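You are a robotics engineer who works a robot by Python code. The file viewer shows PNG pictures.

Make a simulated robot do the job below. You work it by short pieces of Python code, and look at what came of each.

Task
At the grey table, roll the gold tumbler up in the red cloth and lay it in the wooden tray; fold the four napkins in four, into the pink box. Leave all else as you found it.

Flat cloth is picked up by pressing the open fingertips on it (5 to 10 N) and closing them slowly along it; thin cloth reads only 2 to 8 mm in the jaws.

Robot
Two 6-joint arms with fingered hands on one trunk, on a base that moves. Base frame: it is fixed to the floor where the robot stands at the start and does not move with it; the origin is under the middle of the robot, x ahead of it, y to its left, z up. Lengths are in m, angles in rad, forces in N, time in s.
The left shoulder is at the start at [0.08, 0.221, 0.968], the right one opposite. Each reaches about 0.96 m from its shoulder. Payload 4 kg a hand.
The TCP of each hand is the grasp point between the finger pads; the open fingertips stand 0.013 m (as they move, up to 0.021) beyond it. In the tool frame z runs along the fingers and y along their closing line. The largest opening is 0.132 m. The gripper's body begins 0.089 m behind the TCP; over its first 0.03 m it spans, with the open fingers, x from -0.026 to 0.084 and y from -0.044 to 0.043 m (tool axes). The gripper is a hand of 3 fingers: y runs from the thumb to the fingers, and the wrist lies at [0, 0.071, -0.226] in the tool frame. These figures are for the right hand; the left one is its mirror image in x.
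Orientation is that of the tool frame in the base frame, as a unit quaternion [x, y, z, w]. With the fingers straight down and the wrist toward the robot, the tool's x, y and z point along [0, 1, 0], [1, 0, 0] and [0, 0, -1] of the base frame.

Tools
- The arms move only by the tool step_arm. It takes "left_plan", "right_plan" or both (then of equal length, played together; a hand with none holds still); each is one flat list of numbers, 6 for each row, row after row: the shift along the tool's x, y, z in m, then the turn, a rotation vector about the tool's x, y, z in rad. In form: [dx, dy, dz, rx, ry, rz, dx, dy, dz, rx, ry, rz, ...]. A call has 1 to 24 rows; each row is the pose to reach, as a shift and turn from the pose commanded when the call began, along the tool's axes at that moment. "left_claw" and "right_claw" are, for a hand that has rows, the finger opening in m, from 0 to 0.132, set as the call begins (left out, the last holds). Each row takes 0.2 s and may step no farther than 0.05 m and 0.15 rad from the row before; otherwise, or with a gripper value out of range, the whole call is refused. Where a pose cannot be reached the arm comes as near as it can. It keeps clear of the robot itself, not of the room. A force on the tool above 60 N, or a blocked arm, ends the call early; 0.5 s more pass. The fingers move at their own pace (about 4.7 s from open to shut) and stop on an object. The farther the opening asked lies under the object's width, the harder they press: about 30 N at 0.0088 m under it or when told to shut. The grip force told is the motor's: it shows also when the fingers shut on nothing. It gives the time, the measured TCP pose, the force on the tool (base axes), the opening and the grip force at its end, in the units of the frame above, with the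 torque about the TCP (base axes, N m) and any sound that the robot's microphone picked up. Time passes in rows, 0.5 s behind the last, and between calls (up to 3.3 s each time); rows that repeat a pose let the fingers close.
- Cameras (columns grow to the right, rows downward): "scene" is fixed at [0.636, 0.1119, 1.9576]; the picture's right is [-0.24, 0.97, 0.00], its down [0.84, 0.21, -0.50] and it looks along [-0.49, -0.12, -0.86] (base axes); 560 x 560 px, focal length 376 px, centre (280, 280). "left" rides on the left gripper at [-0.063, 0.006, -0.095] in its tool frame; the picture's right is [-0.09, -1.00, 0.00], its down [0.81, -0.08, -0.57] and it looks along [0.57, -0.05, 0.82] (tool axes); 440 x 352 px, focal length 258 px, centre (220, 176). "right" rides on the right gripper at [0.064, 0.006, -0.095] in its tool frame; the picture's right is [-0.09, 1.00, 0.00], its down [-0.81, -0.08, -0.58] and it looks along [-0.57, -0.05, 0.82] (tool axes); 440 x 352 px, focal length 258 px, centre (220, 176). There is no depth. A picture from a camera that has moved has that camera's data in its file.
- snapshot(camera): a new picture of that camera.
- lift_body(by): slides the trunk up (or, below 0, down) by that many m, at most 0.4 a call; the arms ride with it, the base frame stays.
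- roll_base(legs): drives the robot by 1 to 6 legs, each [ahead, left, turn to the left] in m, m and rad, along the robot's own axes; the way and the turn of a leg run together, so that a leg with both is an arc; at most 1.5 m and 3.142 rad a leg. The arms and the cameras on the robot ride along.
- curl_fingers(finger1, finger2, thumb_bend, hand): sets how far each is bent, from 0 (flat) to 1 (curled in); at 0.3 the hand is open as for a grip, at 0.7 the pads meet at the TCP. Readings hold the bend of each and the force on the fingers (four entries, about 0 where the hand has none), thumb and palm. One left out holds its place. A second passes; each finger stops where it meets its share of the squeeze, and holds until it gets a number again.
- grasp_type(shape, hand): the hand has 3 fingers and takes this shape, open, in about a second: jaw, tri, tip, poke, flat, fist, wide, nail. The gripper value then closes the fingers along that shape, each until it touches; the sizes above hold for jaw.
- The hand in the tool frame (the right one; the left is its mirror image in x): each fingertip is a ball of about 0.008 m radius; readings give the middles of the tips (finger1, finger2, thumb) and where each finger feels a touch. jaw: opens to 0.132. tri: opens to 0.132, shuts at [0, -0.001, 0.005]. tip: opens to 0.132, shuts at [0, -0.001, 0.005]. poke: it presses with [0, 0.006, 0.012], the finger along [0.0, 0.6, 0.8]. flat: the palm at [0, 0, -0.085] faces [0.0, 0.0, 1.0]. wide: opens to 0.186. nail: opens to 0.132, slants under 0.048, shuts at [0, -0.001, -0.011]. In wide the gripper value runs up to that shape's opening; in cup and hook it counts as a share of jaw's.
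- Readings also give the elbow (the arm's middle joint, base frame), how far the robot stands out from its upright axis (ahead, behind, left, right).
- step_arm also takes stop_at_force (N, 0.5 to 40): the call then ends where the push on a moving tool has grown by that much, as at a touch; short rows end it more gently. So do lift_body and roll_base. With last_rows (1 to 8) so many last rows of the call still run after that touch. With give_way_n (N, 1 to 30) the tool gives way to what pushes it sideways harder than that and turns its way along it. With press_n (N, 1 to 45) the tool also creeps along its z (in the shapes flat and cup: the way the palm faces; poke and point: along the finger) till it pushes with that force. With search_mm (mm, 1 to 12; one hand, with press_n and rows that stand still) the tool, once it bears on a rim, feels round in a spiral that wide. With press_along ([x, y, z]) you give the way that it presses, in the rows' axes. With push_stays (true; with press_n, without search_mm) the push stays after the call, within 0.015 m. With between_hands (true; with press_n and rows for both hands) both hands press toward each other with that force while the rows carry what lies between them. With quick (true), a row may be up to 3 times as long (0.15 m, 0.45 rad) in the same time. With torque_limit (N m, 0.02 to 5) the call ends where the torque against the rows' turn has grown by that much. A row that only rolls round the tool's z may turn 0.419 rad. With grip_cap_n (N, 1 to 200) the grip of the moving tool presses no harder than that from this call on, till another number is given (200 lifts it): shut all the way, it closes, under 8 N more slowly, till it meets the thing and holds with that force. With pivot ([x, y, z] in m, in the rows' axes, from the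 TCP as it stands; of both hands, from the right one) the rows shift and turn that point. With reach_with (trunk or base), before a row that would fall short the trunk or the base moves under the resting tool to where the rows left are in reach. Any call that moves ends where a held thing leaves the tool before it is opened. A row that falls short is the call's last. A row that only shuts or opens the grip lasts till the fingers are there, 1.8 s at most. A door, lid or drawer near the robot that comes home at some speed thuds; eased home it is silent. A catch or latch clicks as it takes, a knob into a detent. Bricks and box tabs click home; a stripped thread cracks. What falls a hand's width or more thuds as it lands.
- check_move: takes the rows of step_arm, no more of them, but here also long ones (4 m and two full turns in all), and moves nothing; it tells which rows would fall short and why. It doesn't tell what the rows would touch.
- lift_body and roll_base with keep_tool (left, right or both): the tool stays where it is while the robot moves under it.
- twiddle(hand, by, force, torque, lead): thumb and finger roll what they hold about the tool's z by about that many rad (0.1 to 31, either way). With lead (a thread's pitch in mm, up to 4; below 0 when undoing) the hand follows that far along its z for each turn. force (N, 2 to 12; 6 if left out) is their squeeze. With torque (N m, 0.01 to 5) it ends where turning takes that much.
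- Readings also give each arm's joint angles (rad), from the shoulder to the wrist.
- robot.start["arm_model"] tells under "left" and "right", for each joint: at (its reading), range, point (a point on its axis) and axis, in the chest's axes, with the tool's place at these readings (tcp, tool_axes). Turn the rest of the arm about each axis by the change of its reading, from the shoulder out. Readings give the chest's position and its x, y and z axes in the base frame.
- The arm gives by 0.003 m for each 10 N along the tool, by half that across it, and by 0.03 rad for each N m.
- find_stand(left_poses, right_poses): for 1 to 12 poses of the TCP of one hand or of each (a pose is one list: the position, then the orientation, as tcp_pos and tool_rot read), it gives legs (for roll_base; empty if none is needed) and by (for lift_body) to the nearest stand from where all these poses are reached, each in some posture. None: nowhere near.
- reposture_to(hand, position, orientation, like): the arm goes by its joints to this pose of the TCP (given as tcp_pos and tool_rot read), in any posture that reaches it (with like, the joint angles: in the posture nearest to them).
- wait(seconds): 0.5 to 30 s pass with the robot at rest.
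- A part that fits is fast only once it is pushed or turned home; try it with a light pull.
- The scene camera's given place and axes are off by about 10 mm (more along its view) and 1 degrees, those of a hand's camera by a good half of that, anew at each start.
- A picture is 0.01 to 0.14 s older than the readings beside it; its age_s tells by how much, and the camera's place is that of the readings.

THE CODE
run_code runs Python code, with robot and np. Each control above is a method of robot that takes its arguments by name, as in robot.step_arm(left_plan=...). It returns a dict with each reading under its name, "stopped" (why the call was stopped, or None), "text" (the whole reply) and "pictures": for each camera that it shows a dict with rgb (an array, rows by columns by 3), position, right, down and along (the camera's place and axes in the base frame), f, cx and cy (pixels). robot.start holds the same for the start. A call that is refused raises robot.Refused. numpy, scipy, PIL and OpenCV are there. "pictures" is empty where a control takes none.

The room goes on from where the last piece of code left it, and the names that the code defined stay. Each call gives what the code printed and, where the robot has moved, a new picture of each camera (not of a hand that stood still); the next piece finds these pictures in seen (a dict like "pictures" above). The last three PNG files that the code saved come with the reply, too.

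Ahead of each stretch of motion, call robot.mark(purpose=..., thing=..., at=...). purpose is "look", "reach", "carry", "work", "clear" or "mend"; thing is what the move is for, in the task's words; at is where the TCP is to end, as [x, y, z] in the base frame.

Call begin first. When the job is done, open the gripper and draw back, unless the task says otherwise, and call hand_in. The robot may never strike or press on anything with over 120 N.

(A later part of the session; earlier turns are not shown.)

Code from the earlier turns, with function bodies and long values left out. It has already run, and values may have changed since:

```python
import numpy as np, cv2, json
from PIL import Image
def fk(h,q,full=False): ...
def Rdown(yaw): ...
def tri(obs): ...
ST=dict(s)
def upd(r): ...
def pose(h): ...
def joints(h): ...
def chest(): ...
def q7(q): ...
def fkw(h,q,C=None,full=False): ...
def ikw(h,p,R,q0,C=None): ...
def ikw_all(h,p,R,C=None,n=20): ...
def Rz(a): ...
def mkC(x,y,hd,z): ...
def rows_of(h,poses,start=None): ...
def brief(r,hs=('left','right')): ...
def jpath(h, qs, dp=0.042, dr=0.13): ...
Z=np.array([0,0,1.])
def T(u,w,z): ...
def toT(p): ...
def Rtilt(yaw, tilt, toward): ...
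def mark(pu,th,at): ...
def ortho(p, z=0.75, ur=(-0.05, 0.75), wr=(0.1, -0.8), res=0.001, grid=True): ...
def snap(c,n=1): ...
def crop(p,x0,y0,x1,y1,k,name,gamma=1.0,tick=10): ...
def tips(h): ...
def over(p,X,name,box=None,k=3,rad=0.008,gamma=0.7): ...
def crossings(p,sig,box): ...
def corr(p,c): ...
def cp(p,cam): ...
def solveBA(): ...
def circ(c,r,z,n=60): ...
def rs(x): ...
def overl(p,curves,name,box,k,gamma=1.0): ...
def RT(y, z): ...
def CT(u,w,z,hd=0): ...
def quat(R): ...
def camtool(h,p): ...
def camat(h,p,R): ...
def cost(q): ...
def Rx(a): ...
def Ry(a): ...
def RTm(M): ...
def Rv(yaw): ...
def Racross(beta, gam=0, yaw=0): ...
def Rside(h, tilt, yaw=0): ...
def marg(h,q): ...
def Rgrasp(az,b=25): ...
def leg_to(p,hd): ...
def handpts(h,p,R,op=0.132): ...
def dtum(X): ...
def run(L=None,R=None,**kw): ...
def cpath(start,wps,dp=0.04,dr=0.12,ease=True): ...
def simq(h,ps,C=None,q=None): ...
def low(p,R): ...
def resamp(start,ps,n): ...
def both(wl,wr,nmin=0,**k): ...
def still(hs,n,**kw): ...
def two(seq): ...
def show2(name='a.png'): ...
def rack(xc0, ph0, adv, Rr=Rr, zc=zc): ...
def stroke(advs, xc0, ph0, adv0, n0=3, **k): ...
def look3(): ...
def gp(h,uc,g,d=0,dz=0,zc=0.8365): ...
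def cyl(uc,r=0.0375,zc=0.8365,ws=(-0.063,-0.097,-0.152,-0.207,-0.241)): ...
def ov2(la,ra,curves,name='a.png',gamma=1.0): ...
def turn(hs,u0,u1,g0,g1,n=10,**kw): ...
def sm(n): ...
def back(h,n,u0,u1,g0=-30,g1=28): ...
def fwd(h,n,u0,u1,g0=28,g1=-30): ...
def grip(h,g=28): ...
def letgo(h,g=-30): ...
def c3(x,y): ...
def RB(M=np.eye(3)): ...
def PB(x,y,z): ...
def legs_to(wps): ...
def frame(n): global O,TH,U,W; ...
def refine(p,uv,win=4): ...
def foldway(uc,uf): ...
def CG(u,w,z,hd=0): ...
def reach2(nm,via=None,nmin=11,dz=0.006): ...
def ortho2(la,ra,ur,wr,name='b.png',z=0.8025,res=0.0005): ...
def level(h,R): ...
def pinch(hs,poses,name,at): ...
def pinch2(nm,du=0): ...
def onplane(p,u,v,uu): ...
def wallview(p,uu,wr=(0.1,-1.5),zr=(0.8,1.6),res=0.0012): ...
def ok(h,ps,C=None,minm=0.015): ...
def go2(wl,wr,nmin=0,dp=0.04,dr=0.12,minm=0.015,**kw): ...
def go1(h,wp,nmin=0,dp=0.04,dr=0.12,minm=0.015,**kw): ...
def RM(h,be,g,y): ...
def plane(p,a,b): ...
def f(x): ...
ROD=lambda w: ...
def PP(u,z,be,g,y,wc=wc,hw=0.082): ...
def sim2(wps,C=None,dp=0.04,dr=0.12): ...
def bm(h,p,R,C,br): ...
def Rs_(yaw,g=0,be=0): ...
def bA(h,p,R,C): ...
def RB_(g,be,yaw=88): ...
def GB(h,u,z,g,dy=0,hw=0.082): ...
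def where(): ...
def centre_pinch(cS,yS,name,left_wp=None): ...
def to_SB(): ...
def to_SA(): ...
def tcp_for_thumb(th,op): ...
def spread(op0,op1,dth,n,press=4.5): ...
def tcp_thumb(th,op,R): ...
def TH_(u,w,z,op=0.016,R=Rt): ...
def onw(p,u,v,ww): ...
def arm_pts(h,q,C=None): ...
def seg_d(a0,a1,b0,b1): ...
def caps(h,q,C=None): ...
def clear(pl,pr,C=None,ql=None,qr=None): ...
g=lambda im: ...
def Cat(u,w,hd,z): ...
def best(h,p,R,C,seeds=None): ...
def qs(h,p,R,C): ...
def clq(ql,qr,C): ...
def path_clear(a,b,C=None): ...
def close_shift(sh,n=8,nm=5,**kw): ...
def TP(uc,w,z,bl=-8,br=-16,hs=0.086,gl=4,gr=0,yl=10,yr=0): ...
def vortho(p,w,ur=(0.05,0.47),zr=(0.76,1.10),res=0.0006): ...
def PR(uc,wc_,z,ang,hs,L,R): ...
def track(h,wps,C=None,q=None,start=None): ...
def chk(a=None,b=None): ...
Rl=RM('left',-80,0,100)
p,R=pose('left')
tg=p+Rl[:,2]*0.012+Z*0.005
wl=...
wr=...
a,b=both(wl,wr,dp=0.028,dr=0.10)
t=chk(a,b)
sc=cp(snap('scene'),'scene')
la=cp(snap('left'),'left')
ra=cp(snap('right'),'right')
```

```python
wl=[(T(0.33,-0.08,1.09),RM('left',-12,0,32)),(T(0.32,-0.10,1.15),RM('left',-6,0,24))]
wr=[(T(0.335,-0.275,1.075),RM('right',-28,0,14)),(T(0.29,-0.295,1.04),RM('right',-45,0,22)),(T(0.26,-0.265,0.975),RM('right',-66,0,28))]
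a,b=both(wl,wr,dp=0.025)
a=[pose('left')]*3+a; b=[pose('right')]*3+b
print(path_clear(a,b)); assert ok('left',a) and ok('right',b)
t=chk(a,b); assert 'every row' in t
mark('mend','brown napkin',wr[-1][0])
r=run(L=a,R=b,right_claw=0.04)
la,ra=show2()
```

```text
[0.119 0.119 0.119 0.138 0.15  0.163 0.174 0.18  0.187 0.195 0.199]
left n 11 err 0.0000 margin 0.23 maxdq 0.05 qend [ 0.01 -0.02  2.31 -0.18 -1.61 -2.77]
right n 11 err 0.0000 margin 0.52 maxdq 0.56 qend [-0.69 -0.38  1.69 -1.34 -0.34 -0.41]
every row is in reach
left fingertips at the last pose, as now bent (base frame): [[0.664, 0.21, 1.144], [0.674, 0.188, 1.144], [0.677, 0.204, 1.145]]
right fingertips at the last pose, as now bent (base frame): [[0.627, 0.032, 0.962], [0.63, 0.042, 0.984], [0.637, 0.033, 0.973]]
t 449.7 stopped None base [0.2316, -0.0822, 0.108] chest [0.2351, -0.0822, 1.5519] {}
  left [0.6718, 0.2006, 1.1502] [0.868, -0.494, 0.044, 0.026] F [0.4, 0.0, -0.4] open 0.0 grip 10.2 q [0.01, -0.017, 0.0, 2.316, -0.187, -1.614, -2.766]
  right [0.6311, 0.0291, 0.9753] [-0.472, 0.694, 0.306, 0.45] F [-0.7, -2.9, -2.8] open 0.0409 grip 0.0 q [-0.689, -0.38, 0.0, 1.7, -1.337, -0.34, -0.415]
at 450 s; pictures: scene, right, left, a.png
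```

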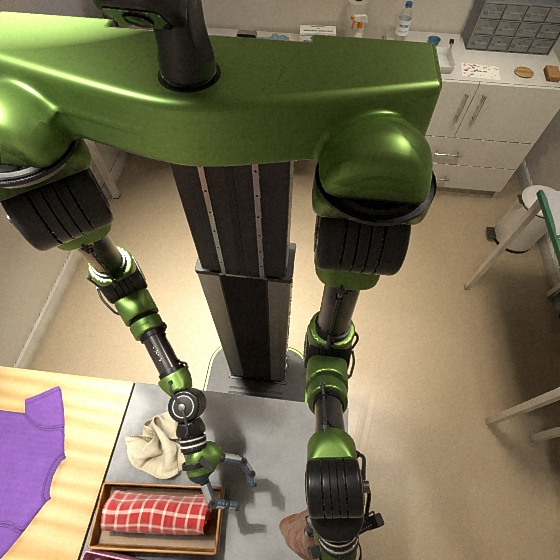

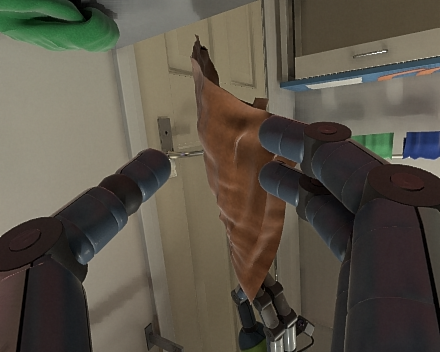

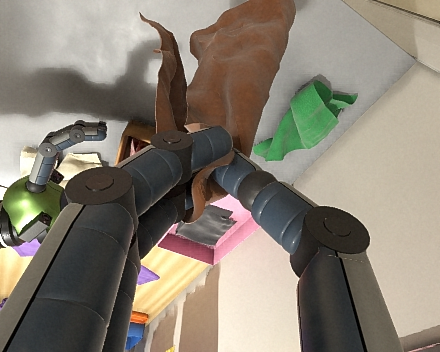

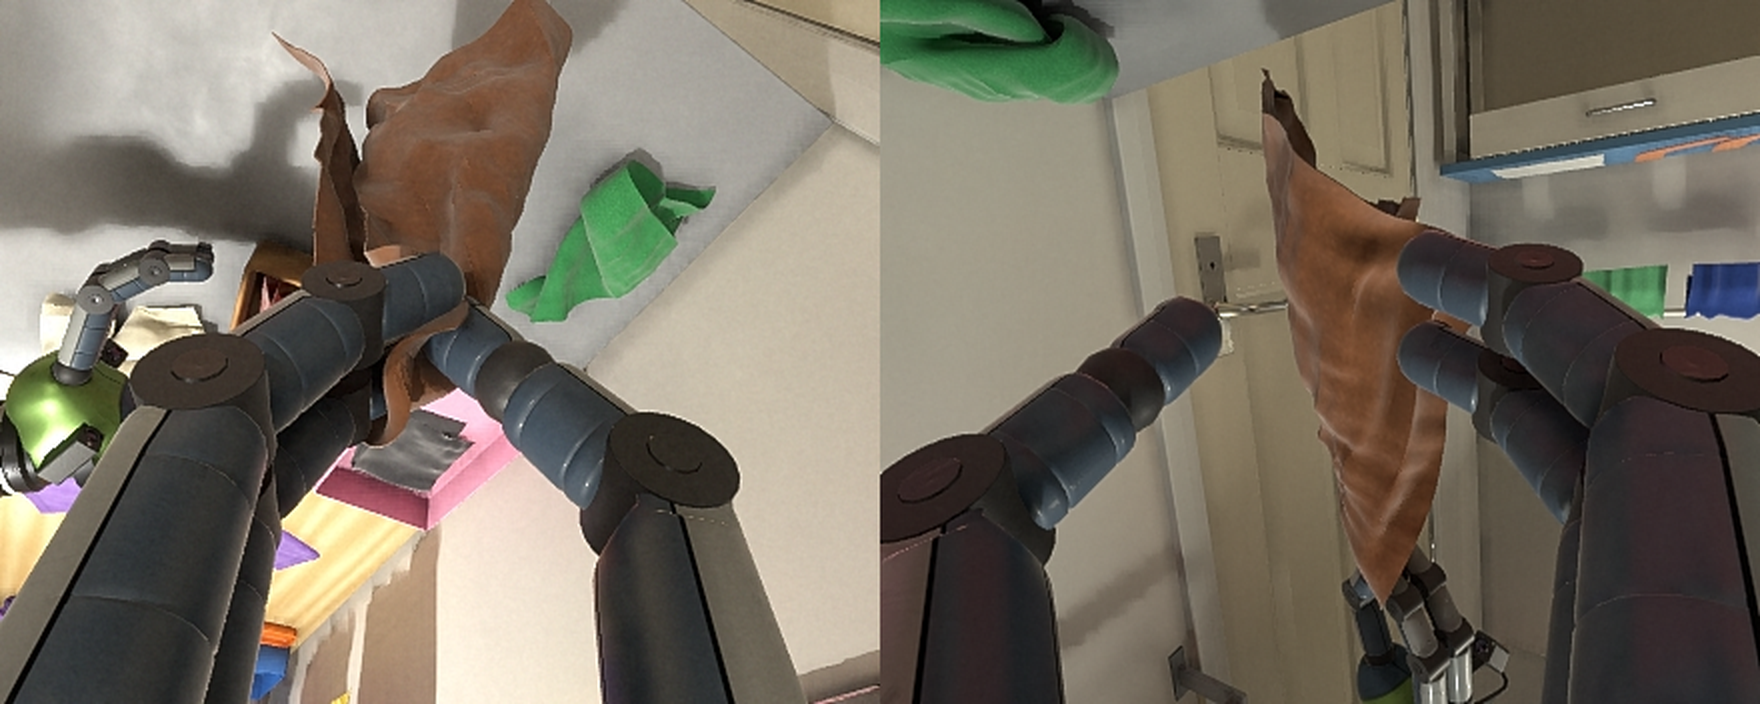

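```python
la=cp(snap('left'),'left'); ra=cp(snap('right'),'right')
crop(la,120,0,310,230,5,'a.png',gamma=0.6); crop(ra,170,20,320,320,4,'b.png',gamma=0.5)
for l_ in [(138,17),(186,52),(265,0),(160,80)]:
    print(l_,[(r_,toT(tri([(la,*l_),(ra,*r_)])[0]).round(3).tolist(),tri([(la,*l_),(ra,*r_)])[1][1]) for r_ in [(192,35),(268,100),(296,165)]])
```

```text
(138, 17) [((192, 35), [0.272, -0.164, 0.89], [72.0, -7.4]), ((268, 100), [0.26, -0.126, 0.941], [28.3, -1.4]), ((296, 165), [0.258, -0.102, 1.004], [10.8, 0.5])]
(186, 52) [((192, 35), [0.313, -0.158, 0.878], [27.3, -8.0]), ((268, 100), [0.289, -0.124, 0.939], [-3.1, 0.7]), ((296, 165), [0.28, -0.1, 1.006], [-11.1, 1.6])]
(265, 0) [((192, 35), [0.377, -0.062, 0.841], [19.2, -5.5]), ((268, 100), [0.328, -0.041, 0.934], [-9.0, 2.7]), ((296, 165), [0.305, -0.035, 1.02], [-15.1, 3.3])]
(160, 80) [((192, 35), [0.292, -0.199, 0.894], [25.1, -8.3]), ((268, 100), [0.275, -0.165, 0.942], [-4.5, 1.1]), ((296, 165), [0.27, -0.137, 0.999], [-12.1, 1.6])]
at 453 s; pictures: a.png, b.png
```

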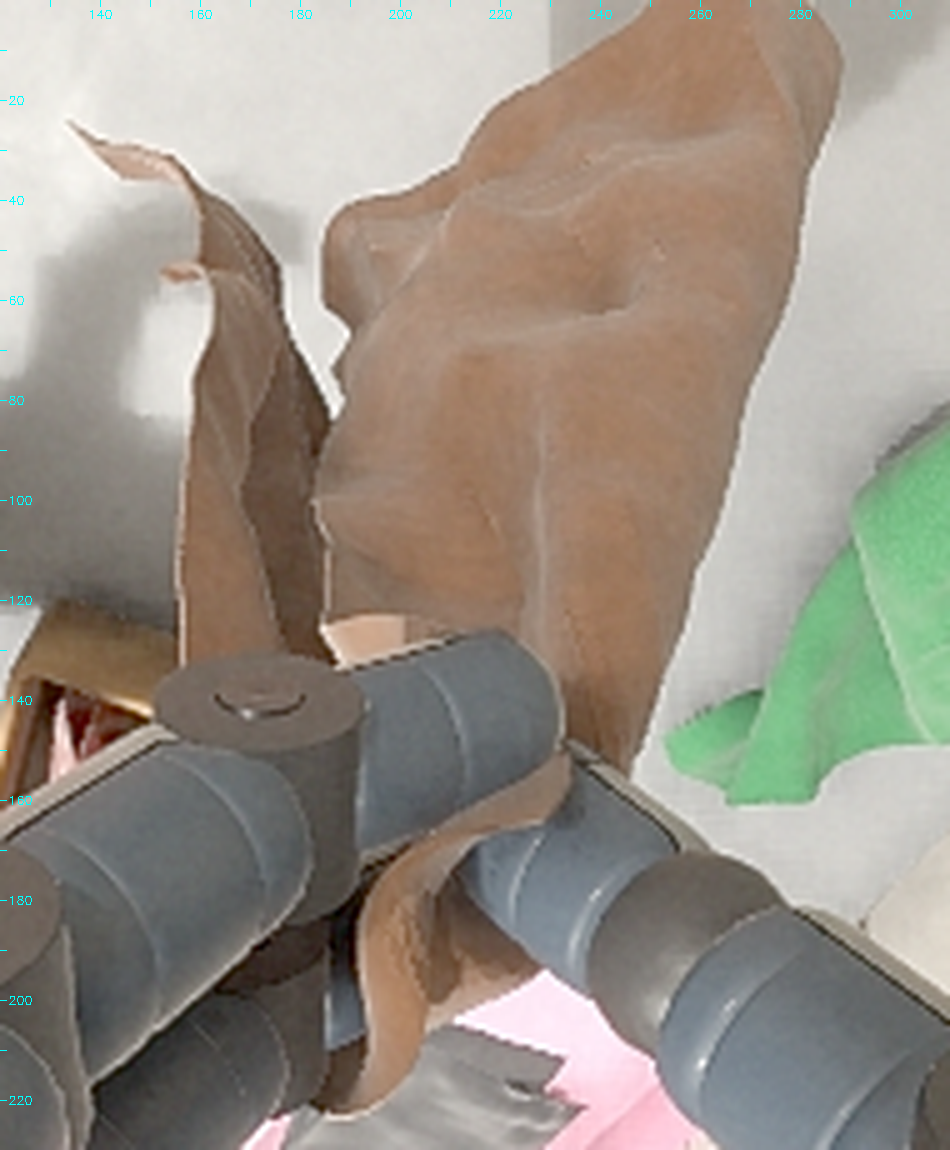

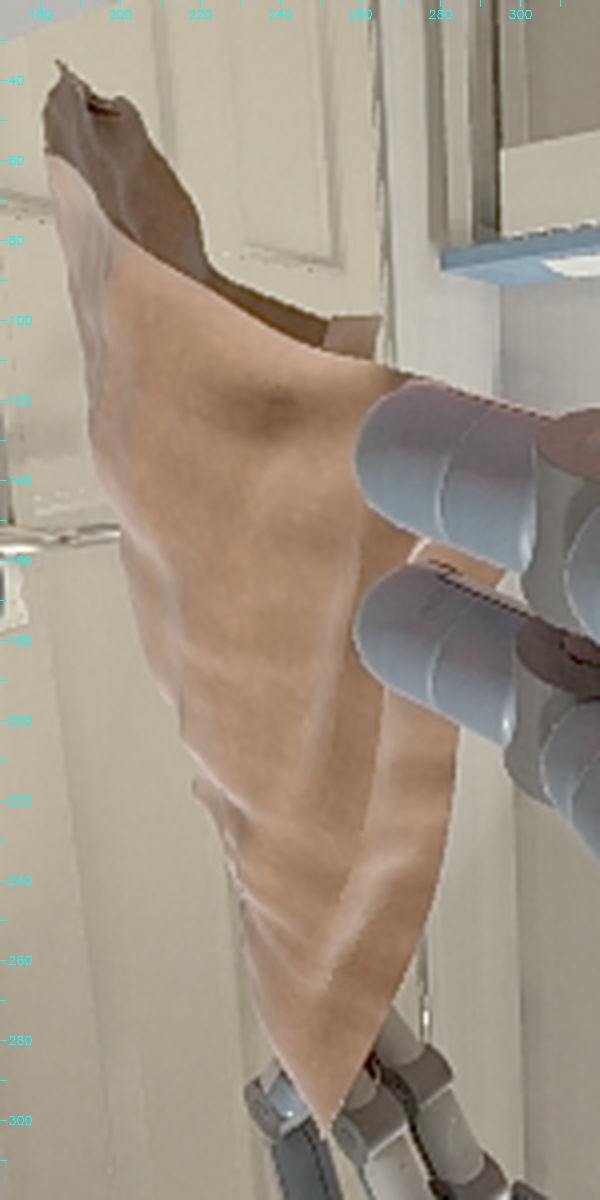

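```python
wl=[(T(0.385,-0.125,1.16),RM('left',-6,0,48))]
wr=[(T(0.265,-0.225,0.97),RM('right',-76,0,62))]
a,b=both(wl,wr,dp=0.02,dr=0.08)
print(path_clear(a,b)); assert ok('left',a) and ok('right',b)
t=chk(a,b); assert 'every row' in t
mark('reach','brown napkin',T(0.32,-0.18,0.975))
r=run(L=a,R=b,right_claw=0.03)
la,ra=show2()
```

```text
[0.197 0.195 0.18  0.163 0.146 0.131 0.118 0.107 0.103]
left n 9 err 0.0000 margin 0.27 maxdq 0.05 qend [-0.13  0.19  2.09 -0.51 -1.74 -2.37]
right n 9 err 0.0000 margin 0.62 maxdq 0.15 qend [-1.22 -0.11  1.33 -1.44 -1.38  0.16]
every row is in reach
left fingertips at the last pose, as now bent (base frame): [[0.729, 0.19, 1.154], [0.747, 0.173, 1.154], [0.743, 0.189, 1.155]]
right fingertips at the last pose, as now bent (base frame): [[0.617, 0.096, 0.957], [0.621, 0.099, 0.981], [0.651, 0.05, 0.969]]
t 456.5 stopped None base [0.2316, -0.0822, 0.108] chest [0.2356, -0.0818, 1.5519] {}
  left [0.7394, 0.1835, 1.1604] [0.95, -0.307, 0.051, 0.015] F [0.2, -0.4, -0.2] open 0.0 grip 10.4 q [-0.129, 0.182, 0.0, 2.103, -0.513, -1.74, -2.37]
  right [0.6308, 0.0718, 0.9699] [-0.237, 0.752, 0.184, 0.587] F [-1.4, -0.8, -2.5] open 0.0302 grip 0.0 q [-1.222, -0.112, 0.0, 1.342, -1.438, -1.384, 0.154]
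at 457 s; pictures: scene, right, left, a.png
```

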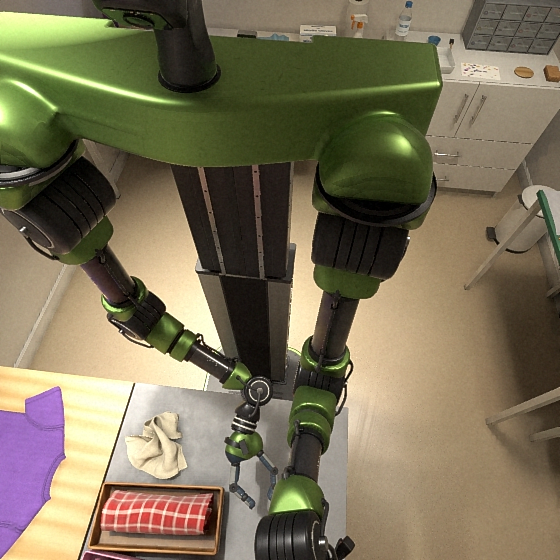

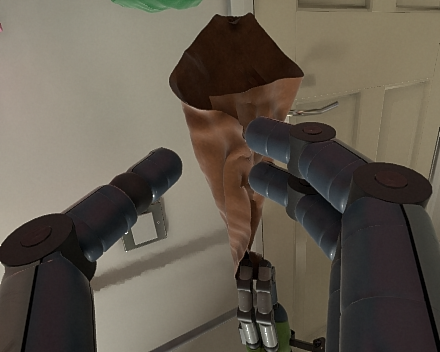

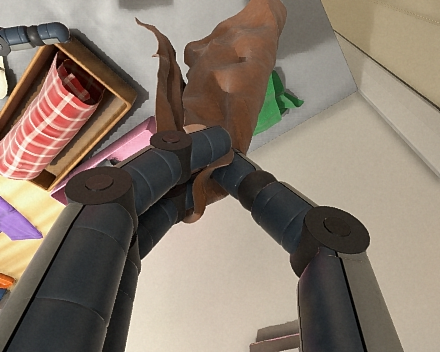

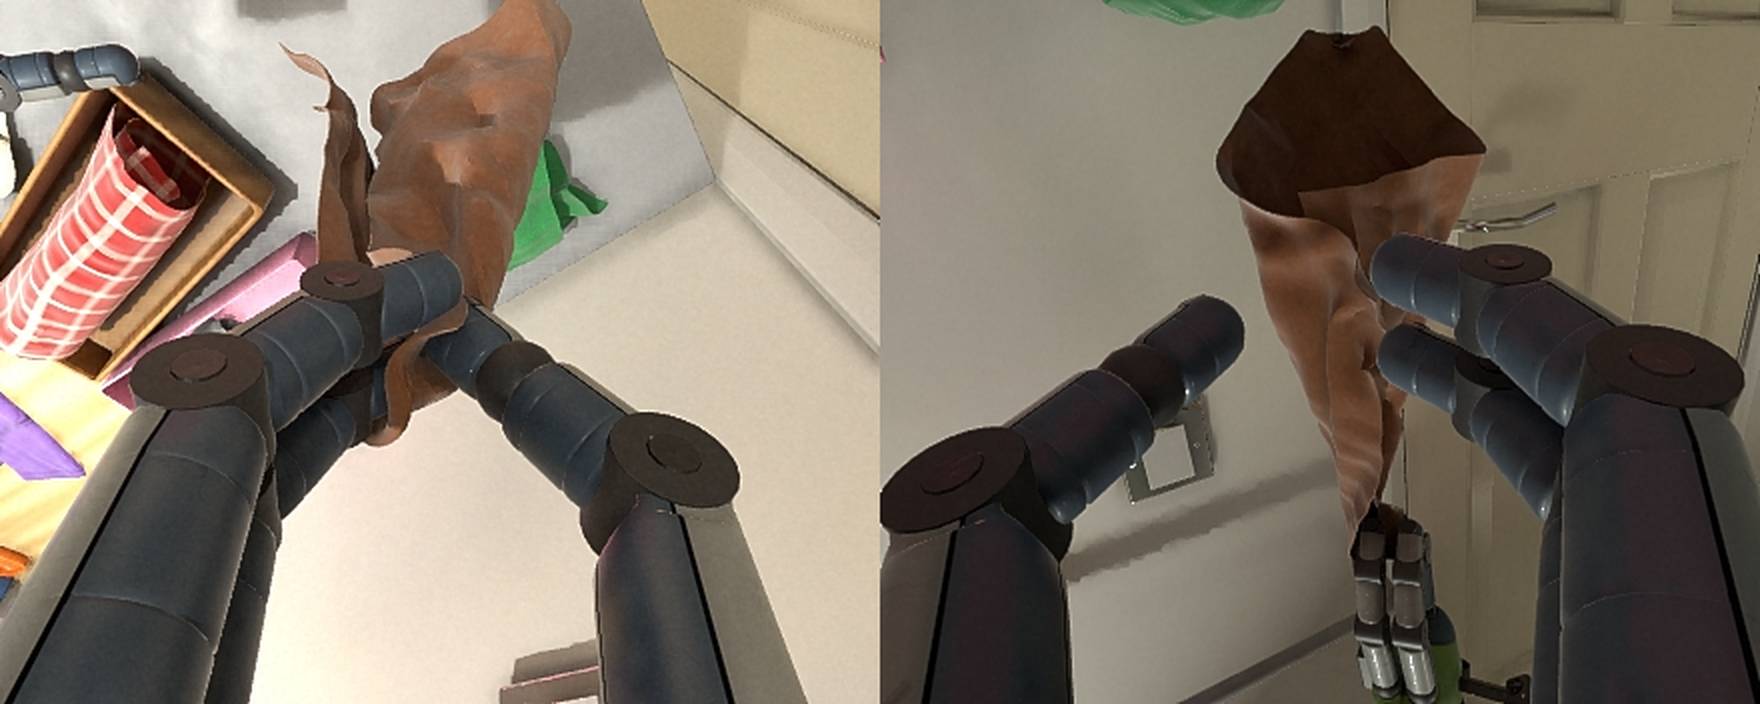

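```python
la=cp(snap('left'),'left'); ra=cp(snap('right'),'right')
crop(la,120,0,220,140,7,'a.png',gamma=0.6); crop(ra,160,60,280,220,6,'b.png',gamma=0.5)
for l_,r_ in [((138,21),(242,138)),((138,21),(236,120)),((160,32),(236,120)),((160,32),(215,110)),((176,60),(215,110)),((156,53),(243,183))]:
    X,e=tri([(la,*l_),(ra,*r_)]); print(l_,r_,toT(X).round(3),e)
```

```text
(138, 21) (242, 138) [ 0.322 -0.172  0.975] [[-1.0, 3.5], [4.0, -1.6]]
(138, 21) (236, 120) [ 0.322 -0.176  0.961] [[-0.9, 3.1], [3.7, -1.5]]
(160, 32) (236, 120) [ 0.341 -0.165  0.965] [[-1.0, 3.1], [3.4, -1.4]]
(160, 32) (215, 110) [ 0.344 -0.175  0.954] [[-3.4, 8.7], [10.9, -4.7]]
(176, 60) (215, 110) [ 0.37  -0.171  0.959] [[-0.4, 0.9], [0.9, -0.5]]
(156, 53) (243, 183) [ 0.347 -0.16   1.021] [[-0.9, 2.2], [1.8, -0.9]]
at 458 s; pictures: a.png, b.png
```

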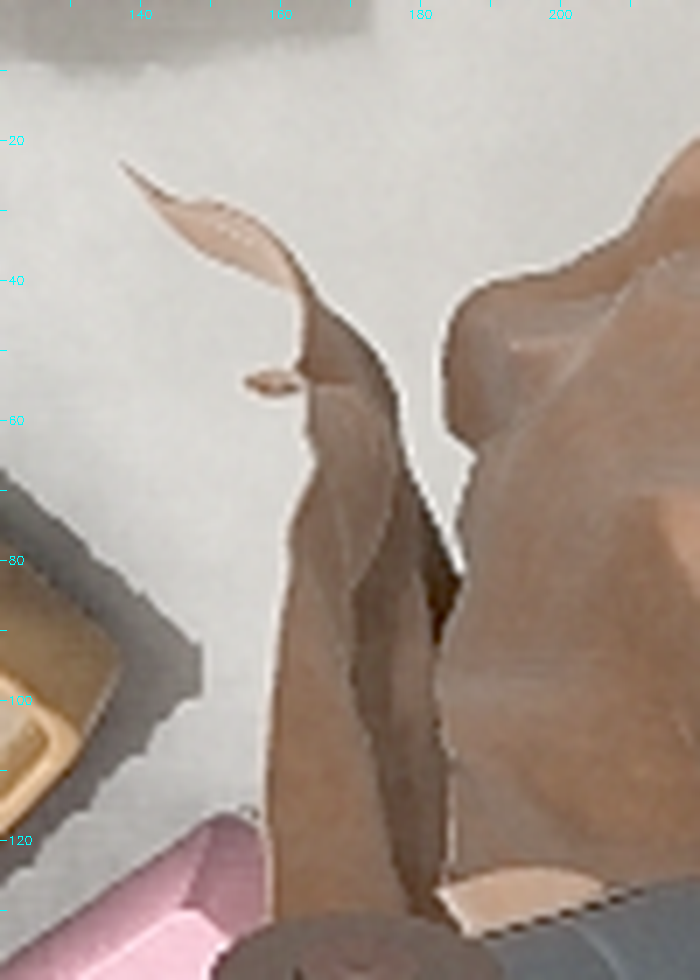

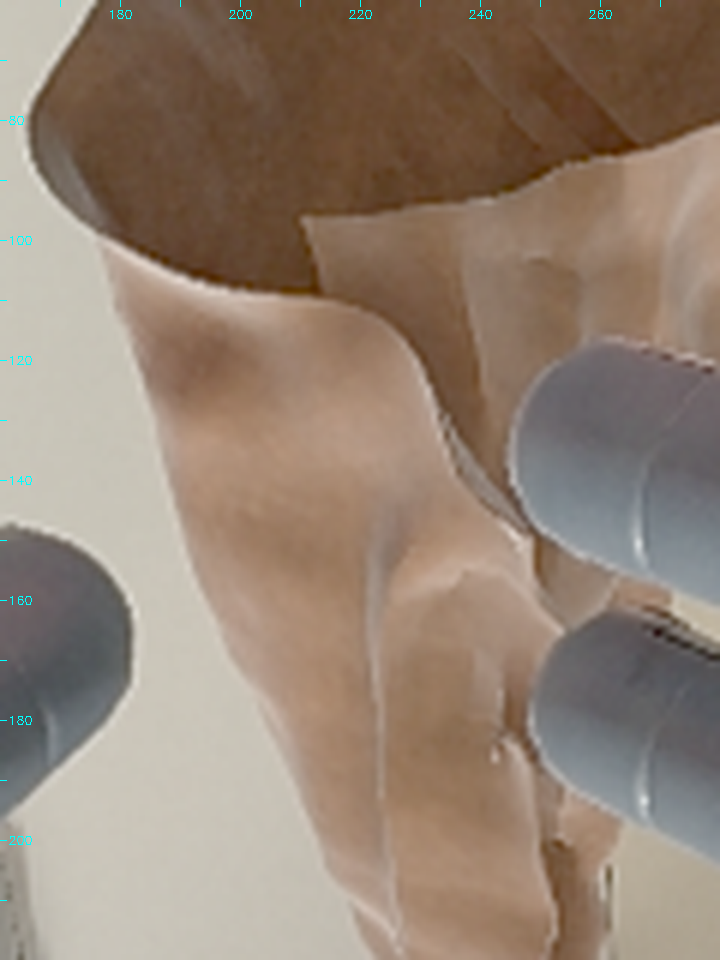

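```python
Rr=RM('right',-76,0,70)
r=go1('right',[(T(0.30,-0.184,0.985),Rr),(T(0.339,-0.168,0.989),Rr)],dp=0.025)
r=still(['right'],8,right_claw=0.0,grip_cap_n=10); print(ST['right_fingertips'])
la,ra=show2()
```

```text
right n 5 err 0.0000 margin 0.51 maxdq 0.08 qend [-1.13  0.18  1.06 -1.42 -1.44  0.15]
t 459.6 stopped None base [0.2316, -0.0823, 0.108] chest [0.2358, -0.0812, 1.5519] {}
  right [0.6993, 0.1361, 0.9891] [-0.181, 0.768, 0.14, 0.598] F [-1.7, -0.5, -2.1] open 0.0302 grip 0.0 q [-1.134, 0.178, 0.0, 1.068, -1.417, -1.443, 0.147]
t 462.4 stopped None base [0.2316, -0.0822, 0.108] chest [0.2359, -0.0812, 1.5519] {}
  right [0.6993, 0.136, 0.989] [-0.181, 0.768, 0.14, 0.598] F [-1.7, -0.3, -2.2] open 0.0 grip 10.1 q [-1.134, 0.178, 0.0, 1.068, -1.417, -1.443, 0.147]
[[0.0124, 0.0033, 0.0077], [-0.0118, 0.0021, 0.0056], [-0.0006, -0.0082, 0.0052]]
at 462 s; pictures: scene, right, a.png
```

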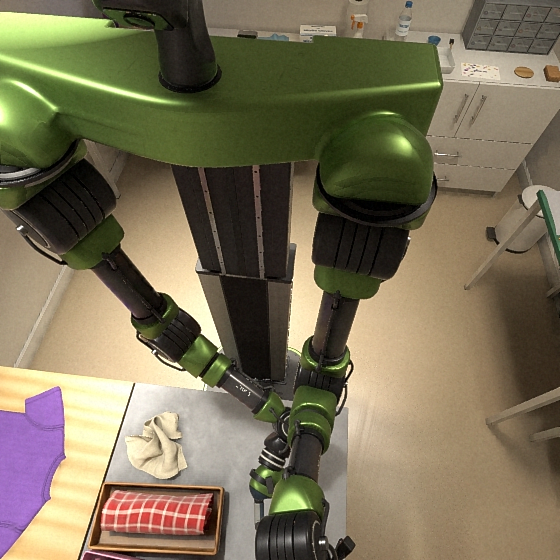

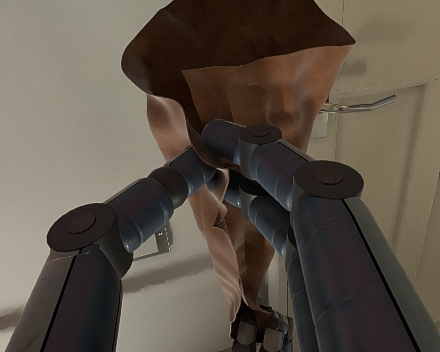

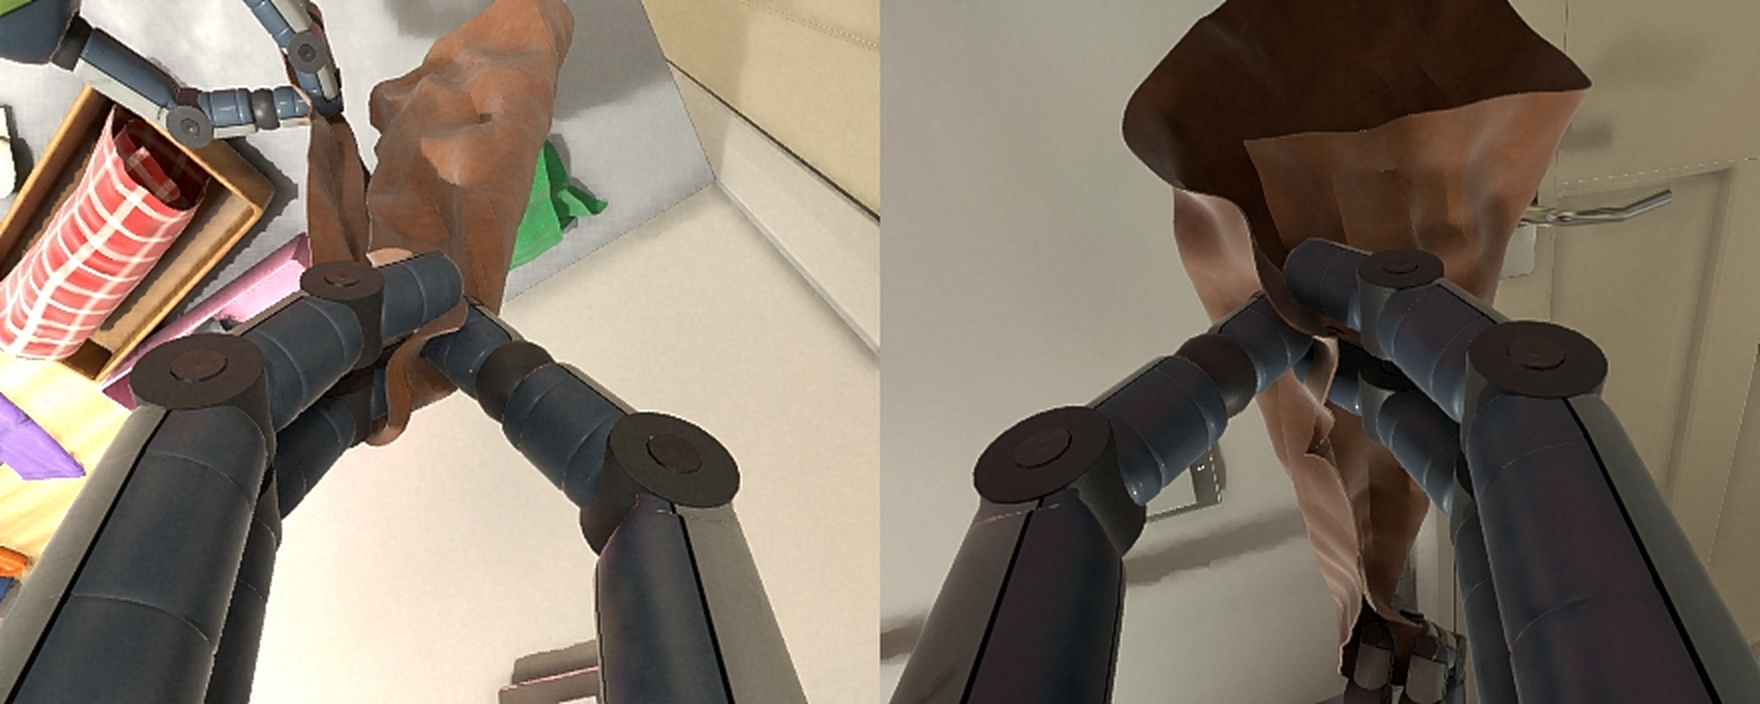

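```python
wl=[(T(0.375,-0.11,1.145),RM('left',-6,0,40)),(T(0.355,-0.085,1.10),RM('left',-8,0,28)),(T(0.34,-0.072,1.07),RM('left',-8,0,24))]
wr=[(T(0.315,-0.21,1.005),RM('right',-62,0,52)),(T(0.325,-0.255,1.04),RM('right',-36,0,26)),(T(0.34,-0.265,1.07),RM('right',-14,0,6))]
a,b=both(wl,wr,dp=0.028,dr=0.10)
print(path_clear(a,b),[round(float(np.linalg.norm(x[0]-y[0])),3) for x,y in zip(a,b)]); assert ok('left',a) and ok('right',b)
t=chk(a,b); assert 'every row' in t
mark('work','brown napkin',wr[-1][0])
r=run(L=a,R=b)
la,ra=show2(); sc=cp(snap('scene'),'scene'); crop(sc,200,400,400,560,4,'c.png',gamma=0.7)
```

```text
[0.054 0.058 0.068 0.079 0.087 0.096 0.107 0.12  0.123 0.123 0.123 0.124 0.126 0.128 0.131 0.132 0.129] [0.182, 0.183, 0.183, 0.183, 0.182, 0.181, 0.181, 0.181, 0.181, 0.182, 0.183, 0.184, 0.185, 0.188, 0.19, 0.192, 0.193]
left n 17 err 0.0000 margin 0.20 maxdq 0.03 qend [ 0.12 -0.08  2.11 -0.09 -1.33 -2.8 ]
right n 17 err 0.0000 margin 0.65 maxdq 0.20 qend [-0.63  0.12  1.87 -0.3  -1.32 -2.35]
every row is in reach
left fingertips at the last pose, as now bent (base frame): [[0.681, 0.239, 1.063], [0.691, 0.218, 1.065], [0.694, 0.233, 1.065]]
right fingertips at the last pose, as now bent (base frame): [[0.707, 0.029, 1.06], [0.708, 0.052, 1.067], [0.718, 0.04, 1.065]]
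t 466.4 stopped None base [0.2316, -0.0822, 0.108] chest [0.2359, -0.0814, 1.5519] {}
  left [0.6884, 0.231, 1.0702] [0.868, -0.491, 0.06, 0.034] F [0.3, -0.4, 0.8] open 0.0 grip 10.1 q [0.115, -0.08, 0.0, 2.117, -0.101, -1.332, -2.791]
  right [0.7101, 0.0391, 1.07] [0.705, -0.698, -0.09, -0.086] F [0.5, -1.5, -0.5] open 0.0 grip 10.2 q [-0.628, 0.113, 0.0, 1.88, -0.3, -1.323, -2.349]
at 467 s; pictures: scene, right, left, a.png, c.png
```

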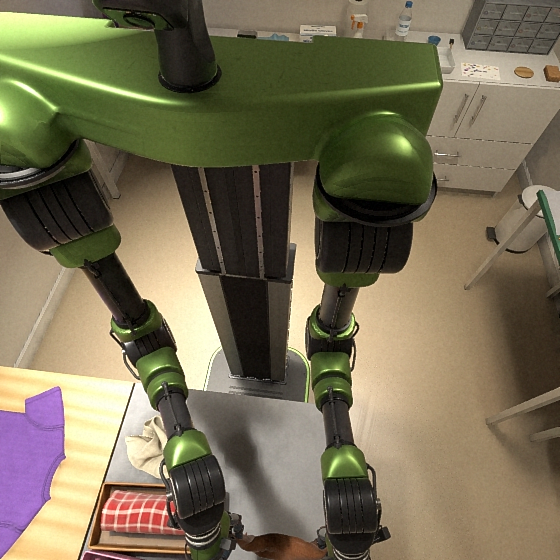

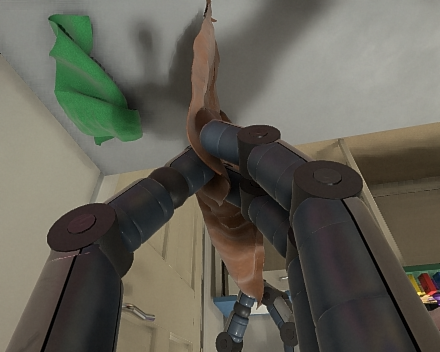

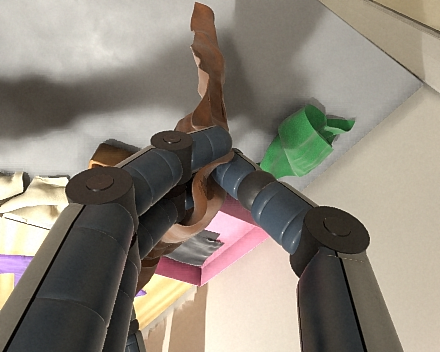

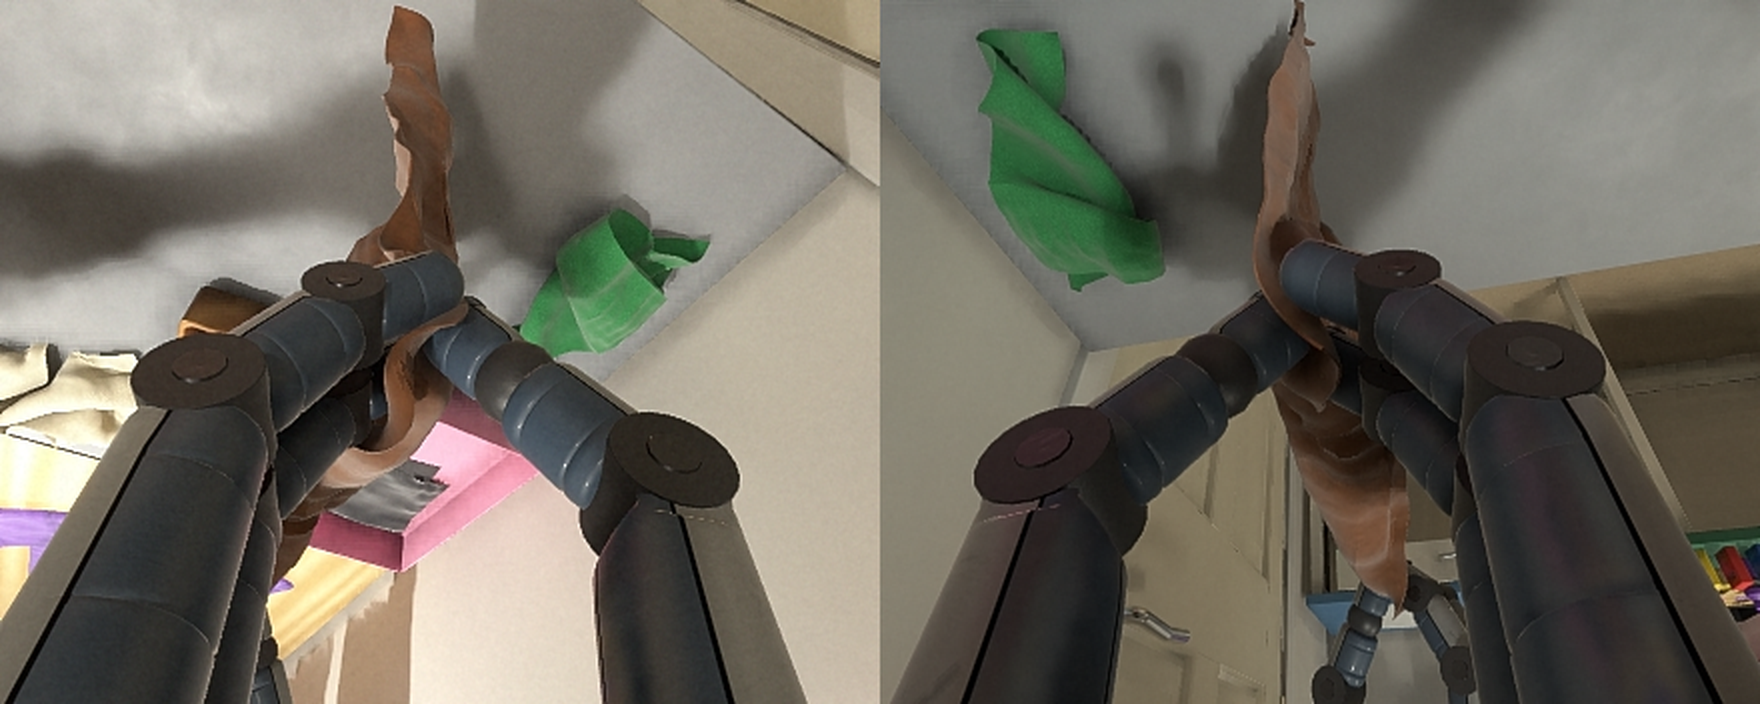

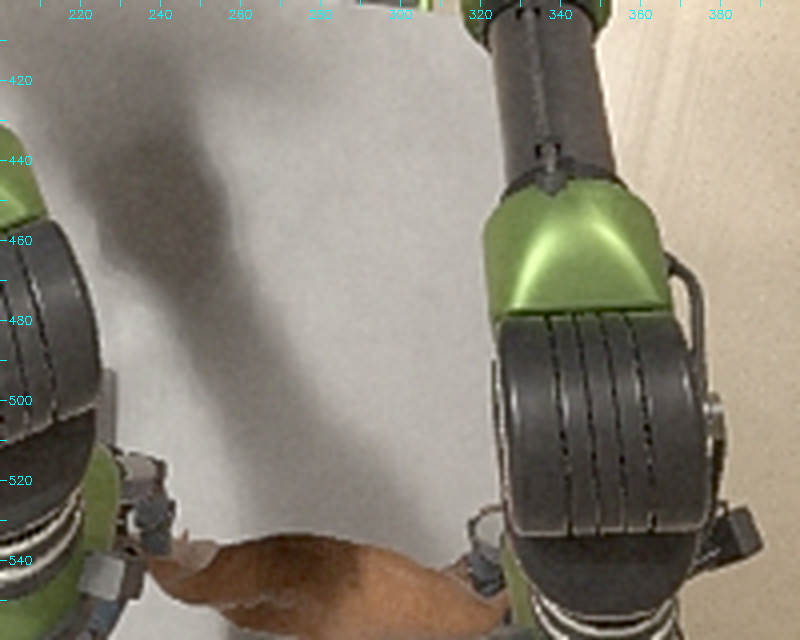

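```python
def NP(u,z,g_=0,wc_=-0.175,hw=0.103,bl=-6,br=-8,yl=22,yr=4): return {'left':(T(u,wc_+hw,z),RM('left',bl,g_,yl)),'right':(T(u,wc_-hw,z),RM('right',br,g_,yr))}
wps=[NP(0.26,1.062,hw=0.101),NP(0.215,1.048),NP(0.225,1.015),NP(0.285,0.968,-4),NP(0.365,0.932,-4)]
a,b=both([w['left'] for w in wps],[w['right'] for w in wps],dp=0.02)
print(path_clear(a,b)); assert ok('left',a) and ok('right',b)
t=chk(a,b); assert 'every row' in t
mark('work','brown napkin',wps[-1]['right'][0])
r=run(L=a,R=b)
la,ra=show2(); sc=cp(snap('scene',3),'scene')
Image.fromarray(np.hstack([g(ortho(p,0.803,(0.16,0.44),(-0.02,-0.33),0.00055)) for p in(sc,la,ra)])).save('b.png')
```

```text
[0.126 0.122 0.118 0.114 0.115 0.117 0.117 0.117 0.119 0.121 0.122 0.124 0.124 0.124 0.124 0.124 0.124]
left n 17 err 0.0000 margin 0.13 maxdq 0.07 qend [ 0.11 -0.02  1.65 -0.1  -1.01 -2.8 ]
right n 17 err 0.0000 margin 0.49 maxdq 0.08 qend [-0.58  0.19  1.4  -0.32 -1.03 -2.35]
every row is in reach
left fingertips at the last pose, as now bent (base frame): [[0.707, 0.243, 0.926], [0.715, 0.22, 0.926], [0.719, 0.236, 0.926]]
right fingertips at the last pose, as now bent (base frame): [[0.735, 0.018, 0.925], [0.735, 0.041, 0.928], [0.744, 0.03, 0.927]]
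t 471.0 stopped None base [0.2316, -0.0822, 0.108] chest [0.2357, -0.0814, 1.5519] {}
  left [0.7128, 0.2334, 0.932] [0.858, -0.51, 0.026, 0.055] F [0.1, 0.0, 0.3] open 0.0 grip 9.9 q [0.106, -0.024, 0.0, 1.665, -0.103, -1.009, -2.798]
  right [0.7372, 0.0292, 0.9324] [0.719, -0.691, -0.072, -0.023] F [0.0, -1.0, -0.4] open 0.0 grip 10.2 q [-0.586, 0.183, 0.0, 1.414, -0.328, -1.031, -2.347]
at 471 s; pictures: scene, right, left, a.png, b.png
```

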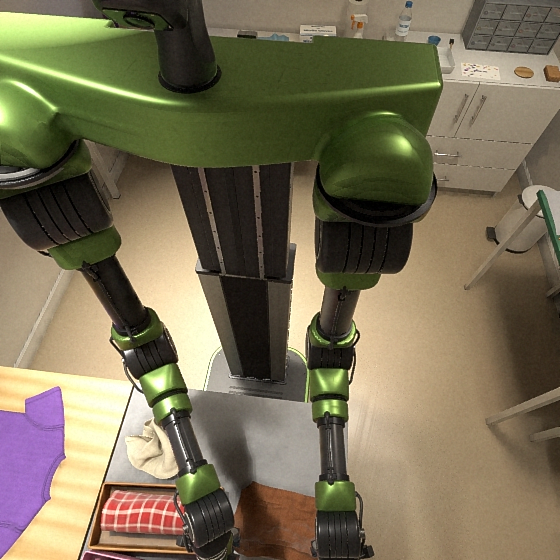

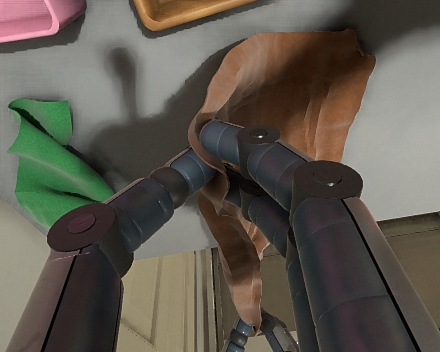

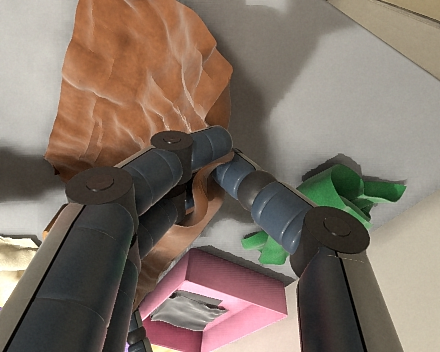

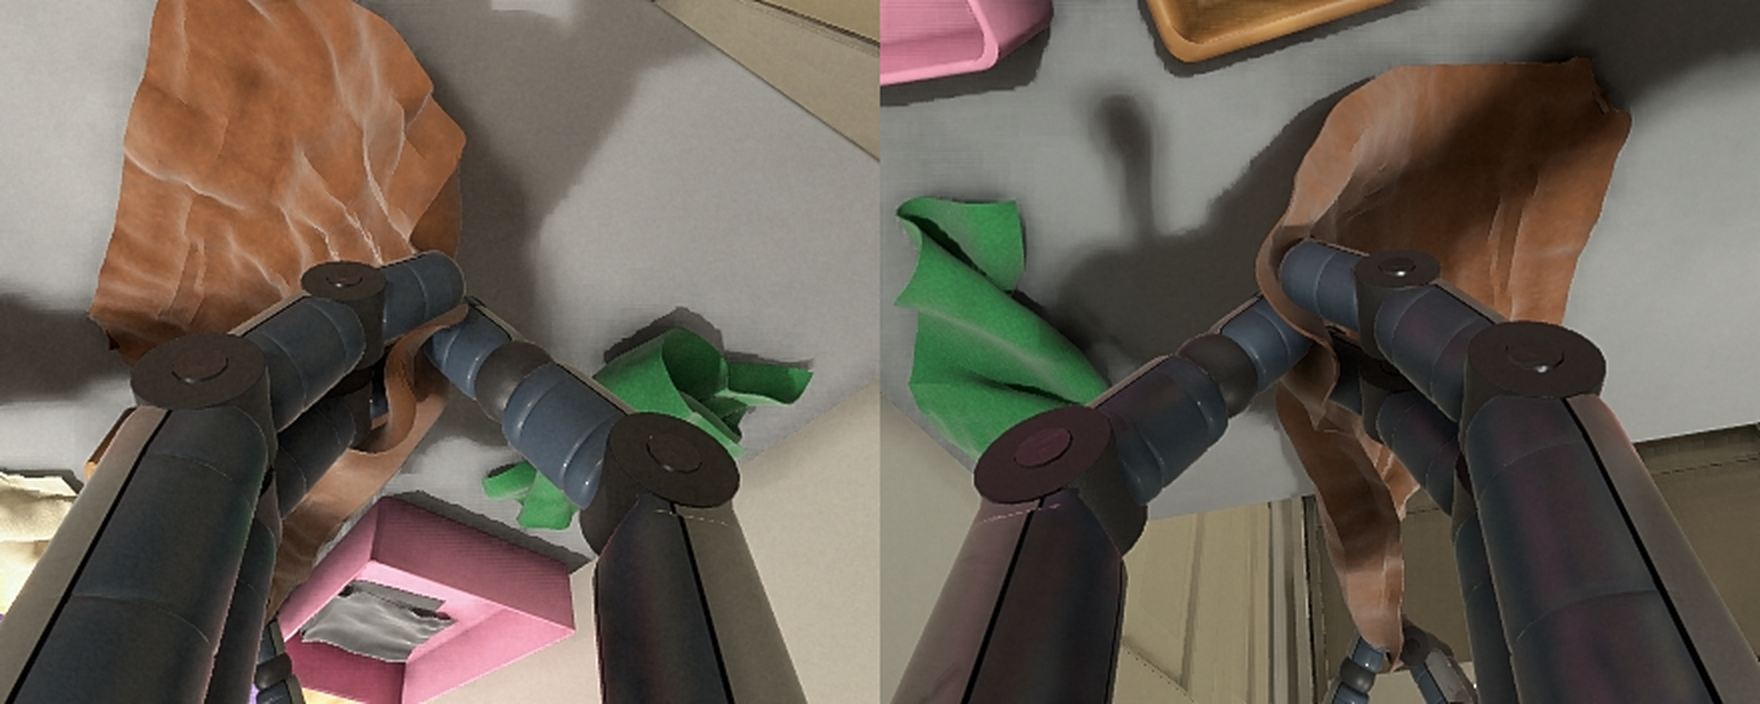

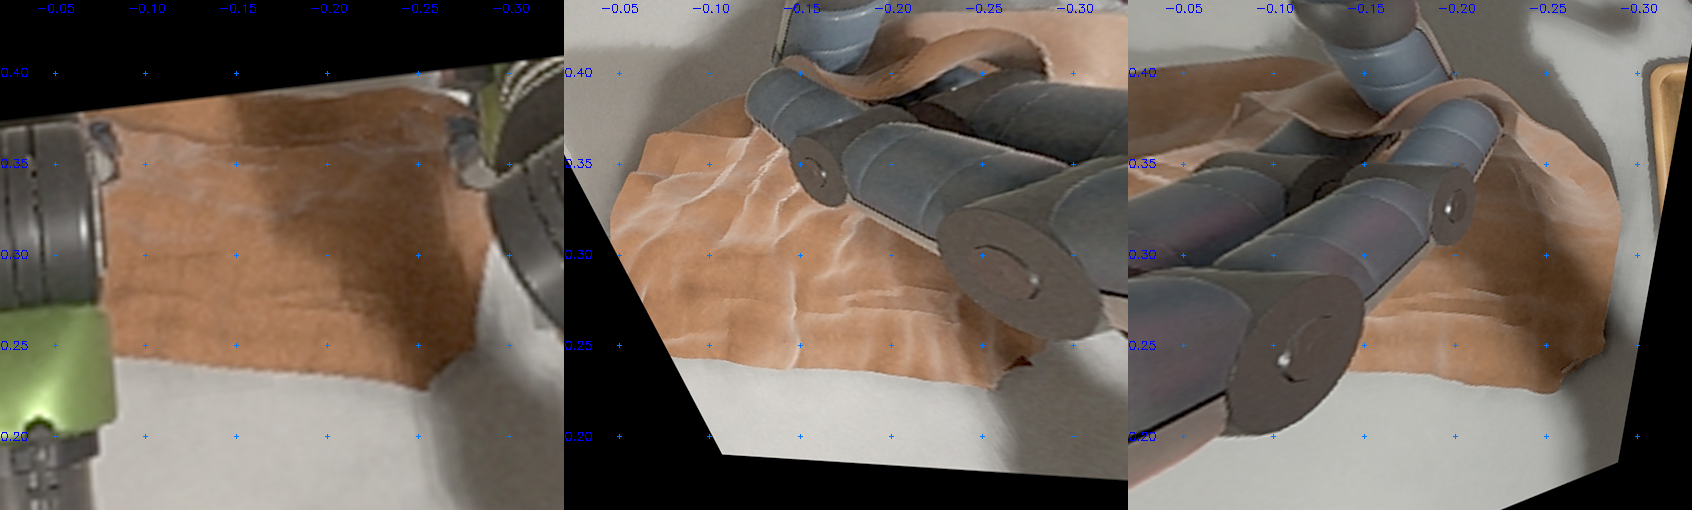

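```python
la=cp(snap('left',4),'left'); ra=cp(snap('right',4),'right')
crop(la,20,130,100,200,10,'a.png',gamma=0.45); crop(ra,320,10,400,80,10,'b.png',gamma=0.4)
Image.fromarray(np.hstack([np.array(Image.open('a.png')),np.array(Image.open('b.png'))])).save('a.png')
for l_,r_ in [((55,175),(364,55)),((55,175),(355,29)),((44,158),(376,58))]:
    X,e=tri([(la,*l_),(ra,*r_)]); print(l_,r_,toT(X).round(3),e)
```

```text
(55, 175) (364, 55) [ 0.243 -0.264  0.814] [[-1.4, -0.0], [-2.0, 0.1]]
(55, 175) (355, 29) [ 0.241 -0.279  0.8  ] [[3.1, 0.1], [4.5, -0.4]]
(44, 158) (376, 58) [ 0.226 -0.255  0.804] [[-0.9, -0.0], [-1.2, 0.1]]
at 471 s; pictures: b.png, a.png
```

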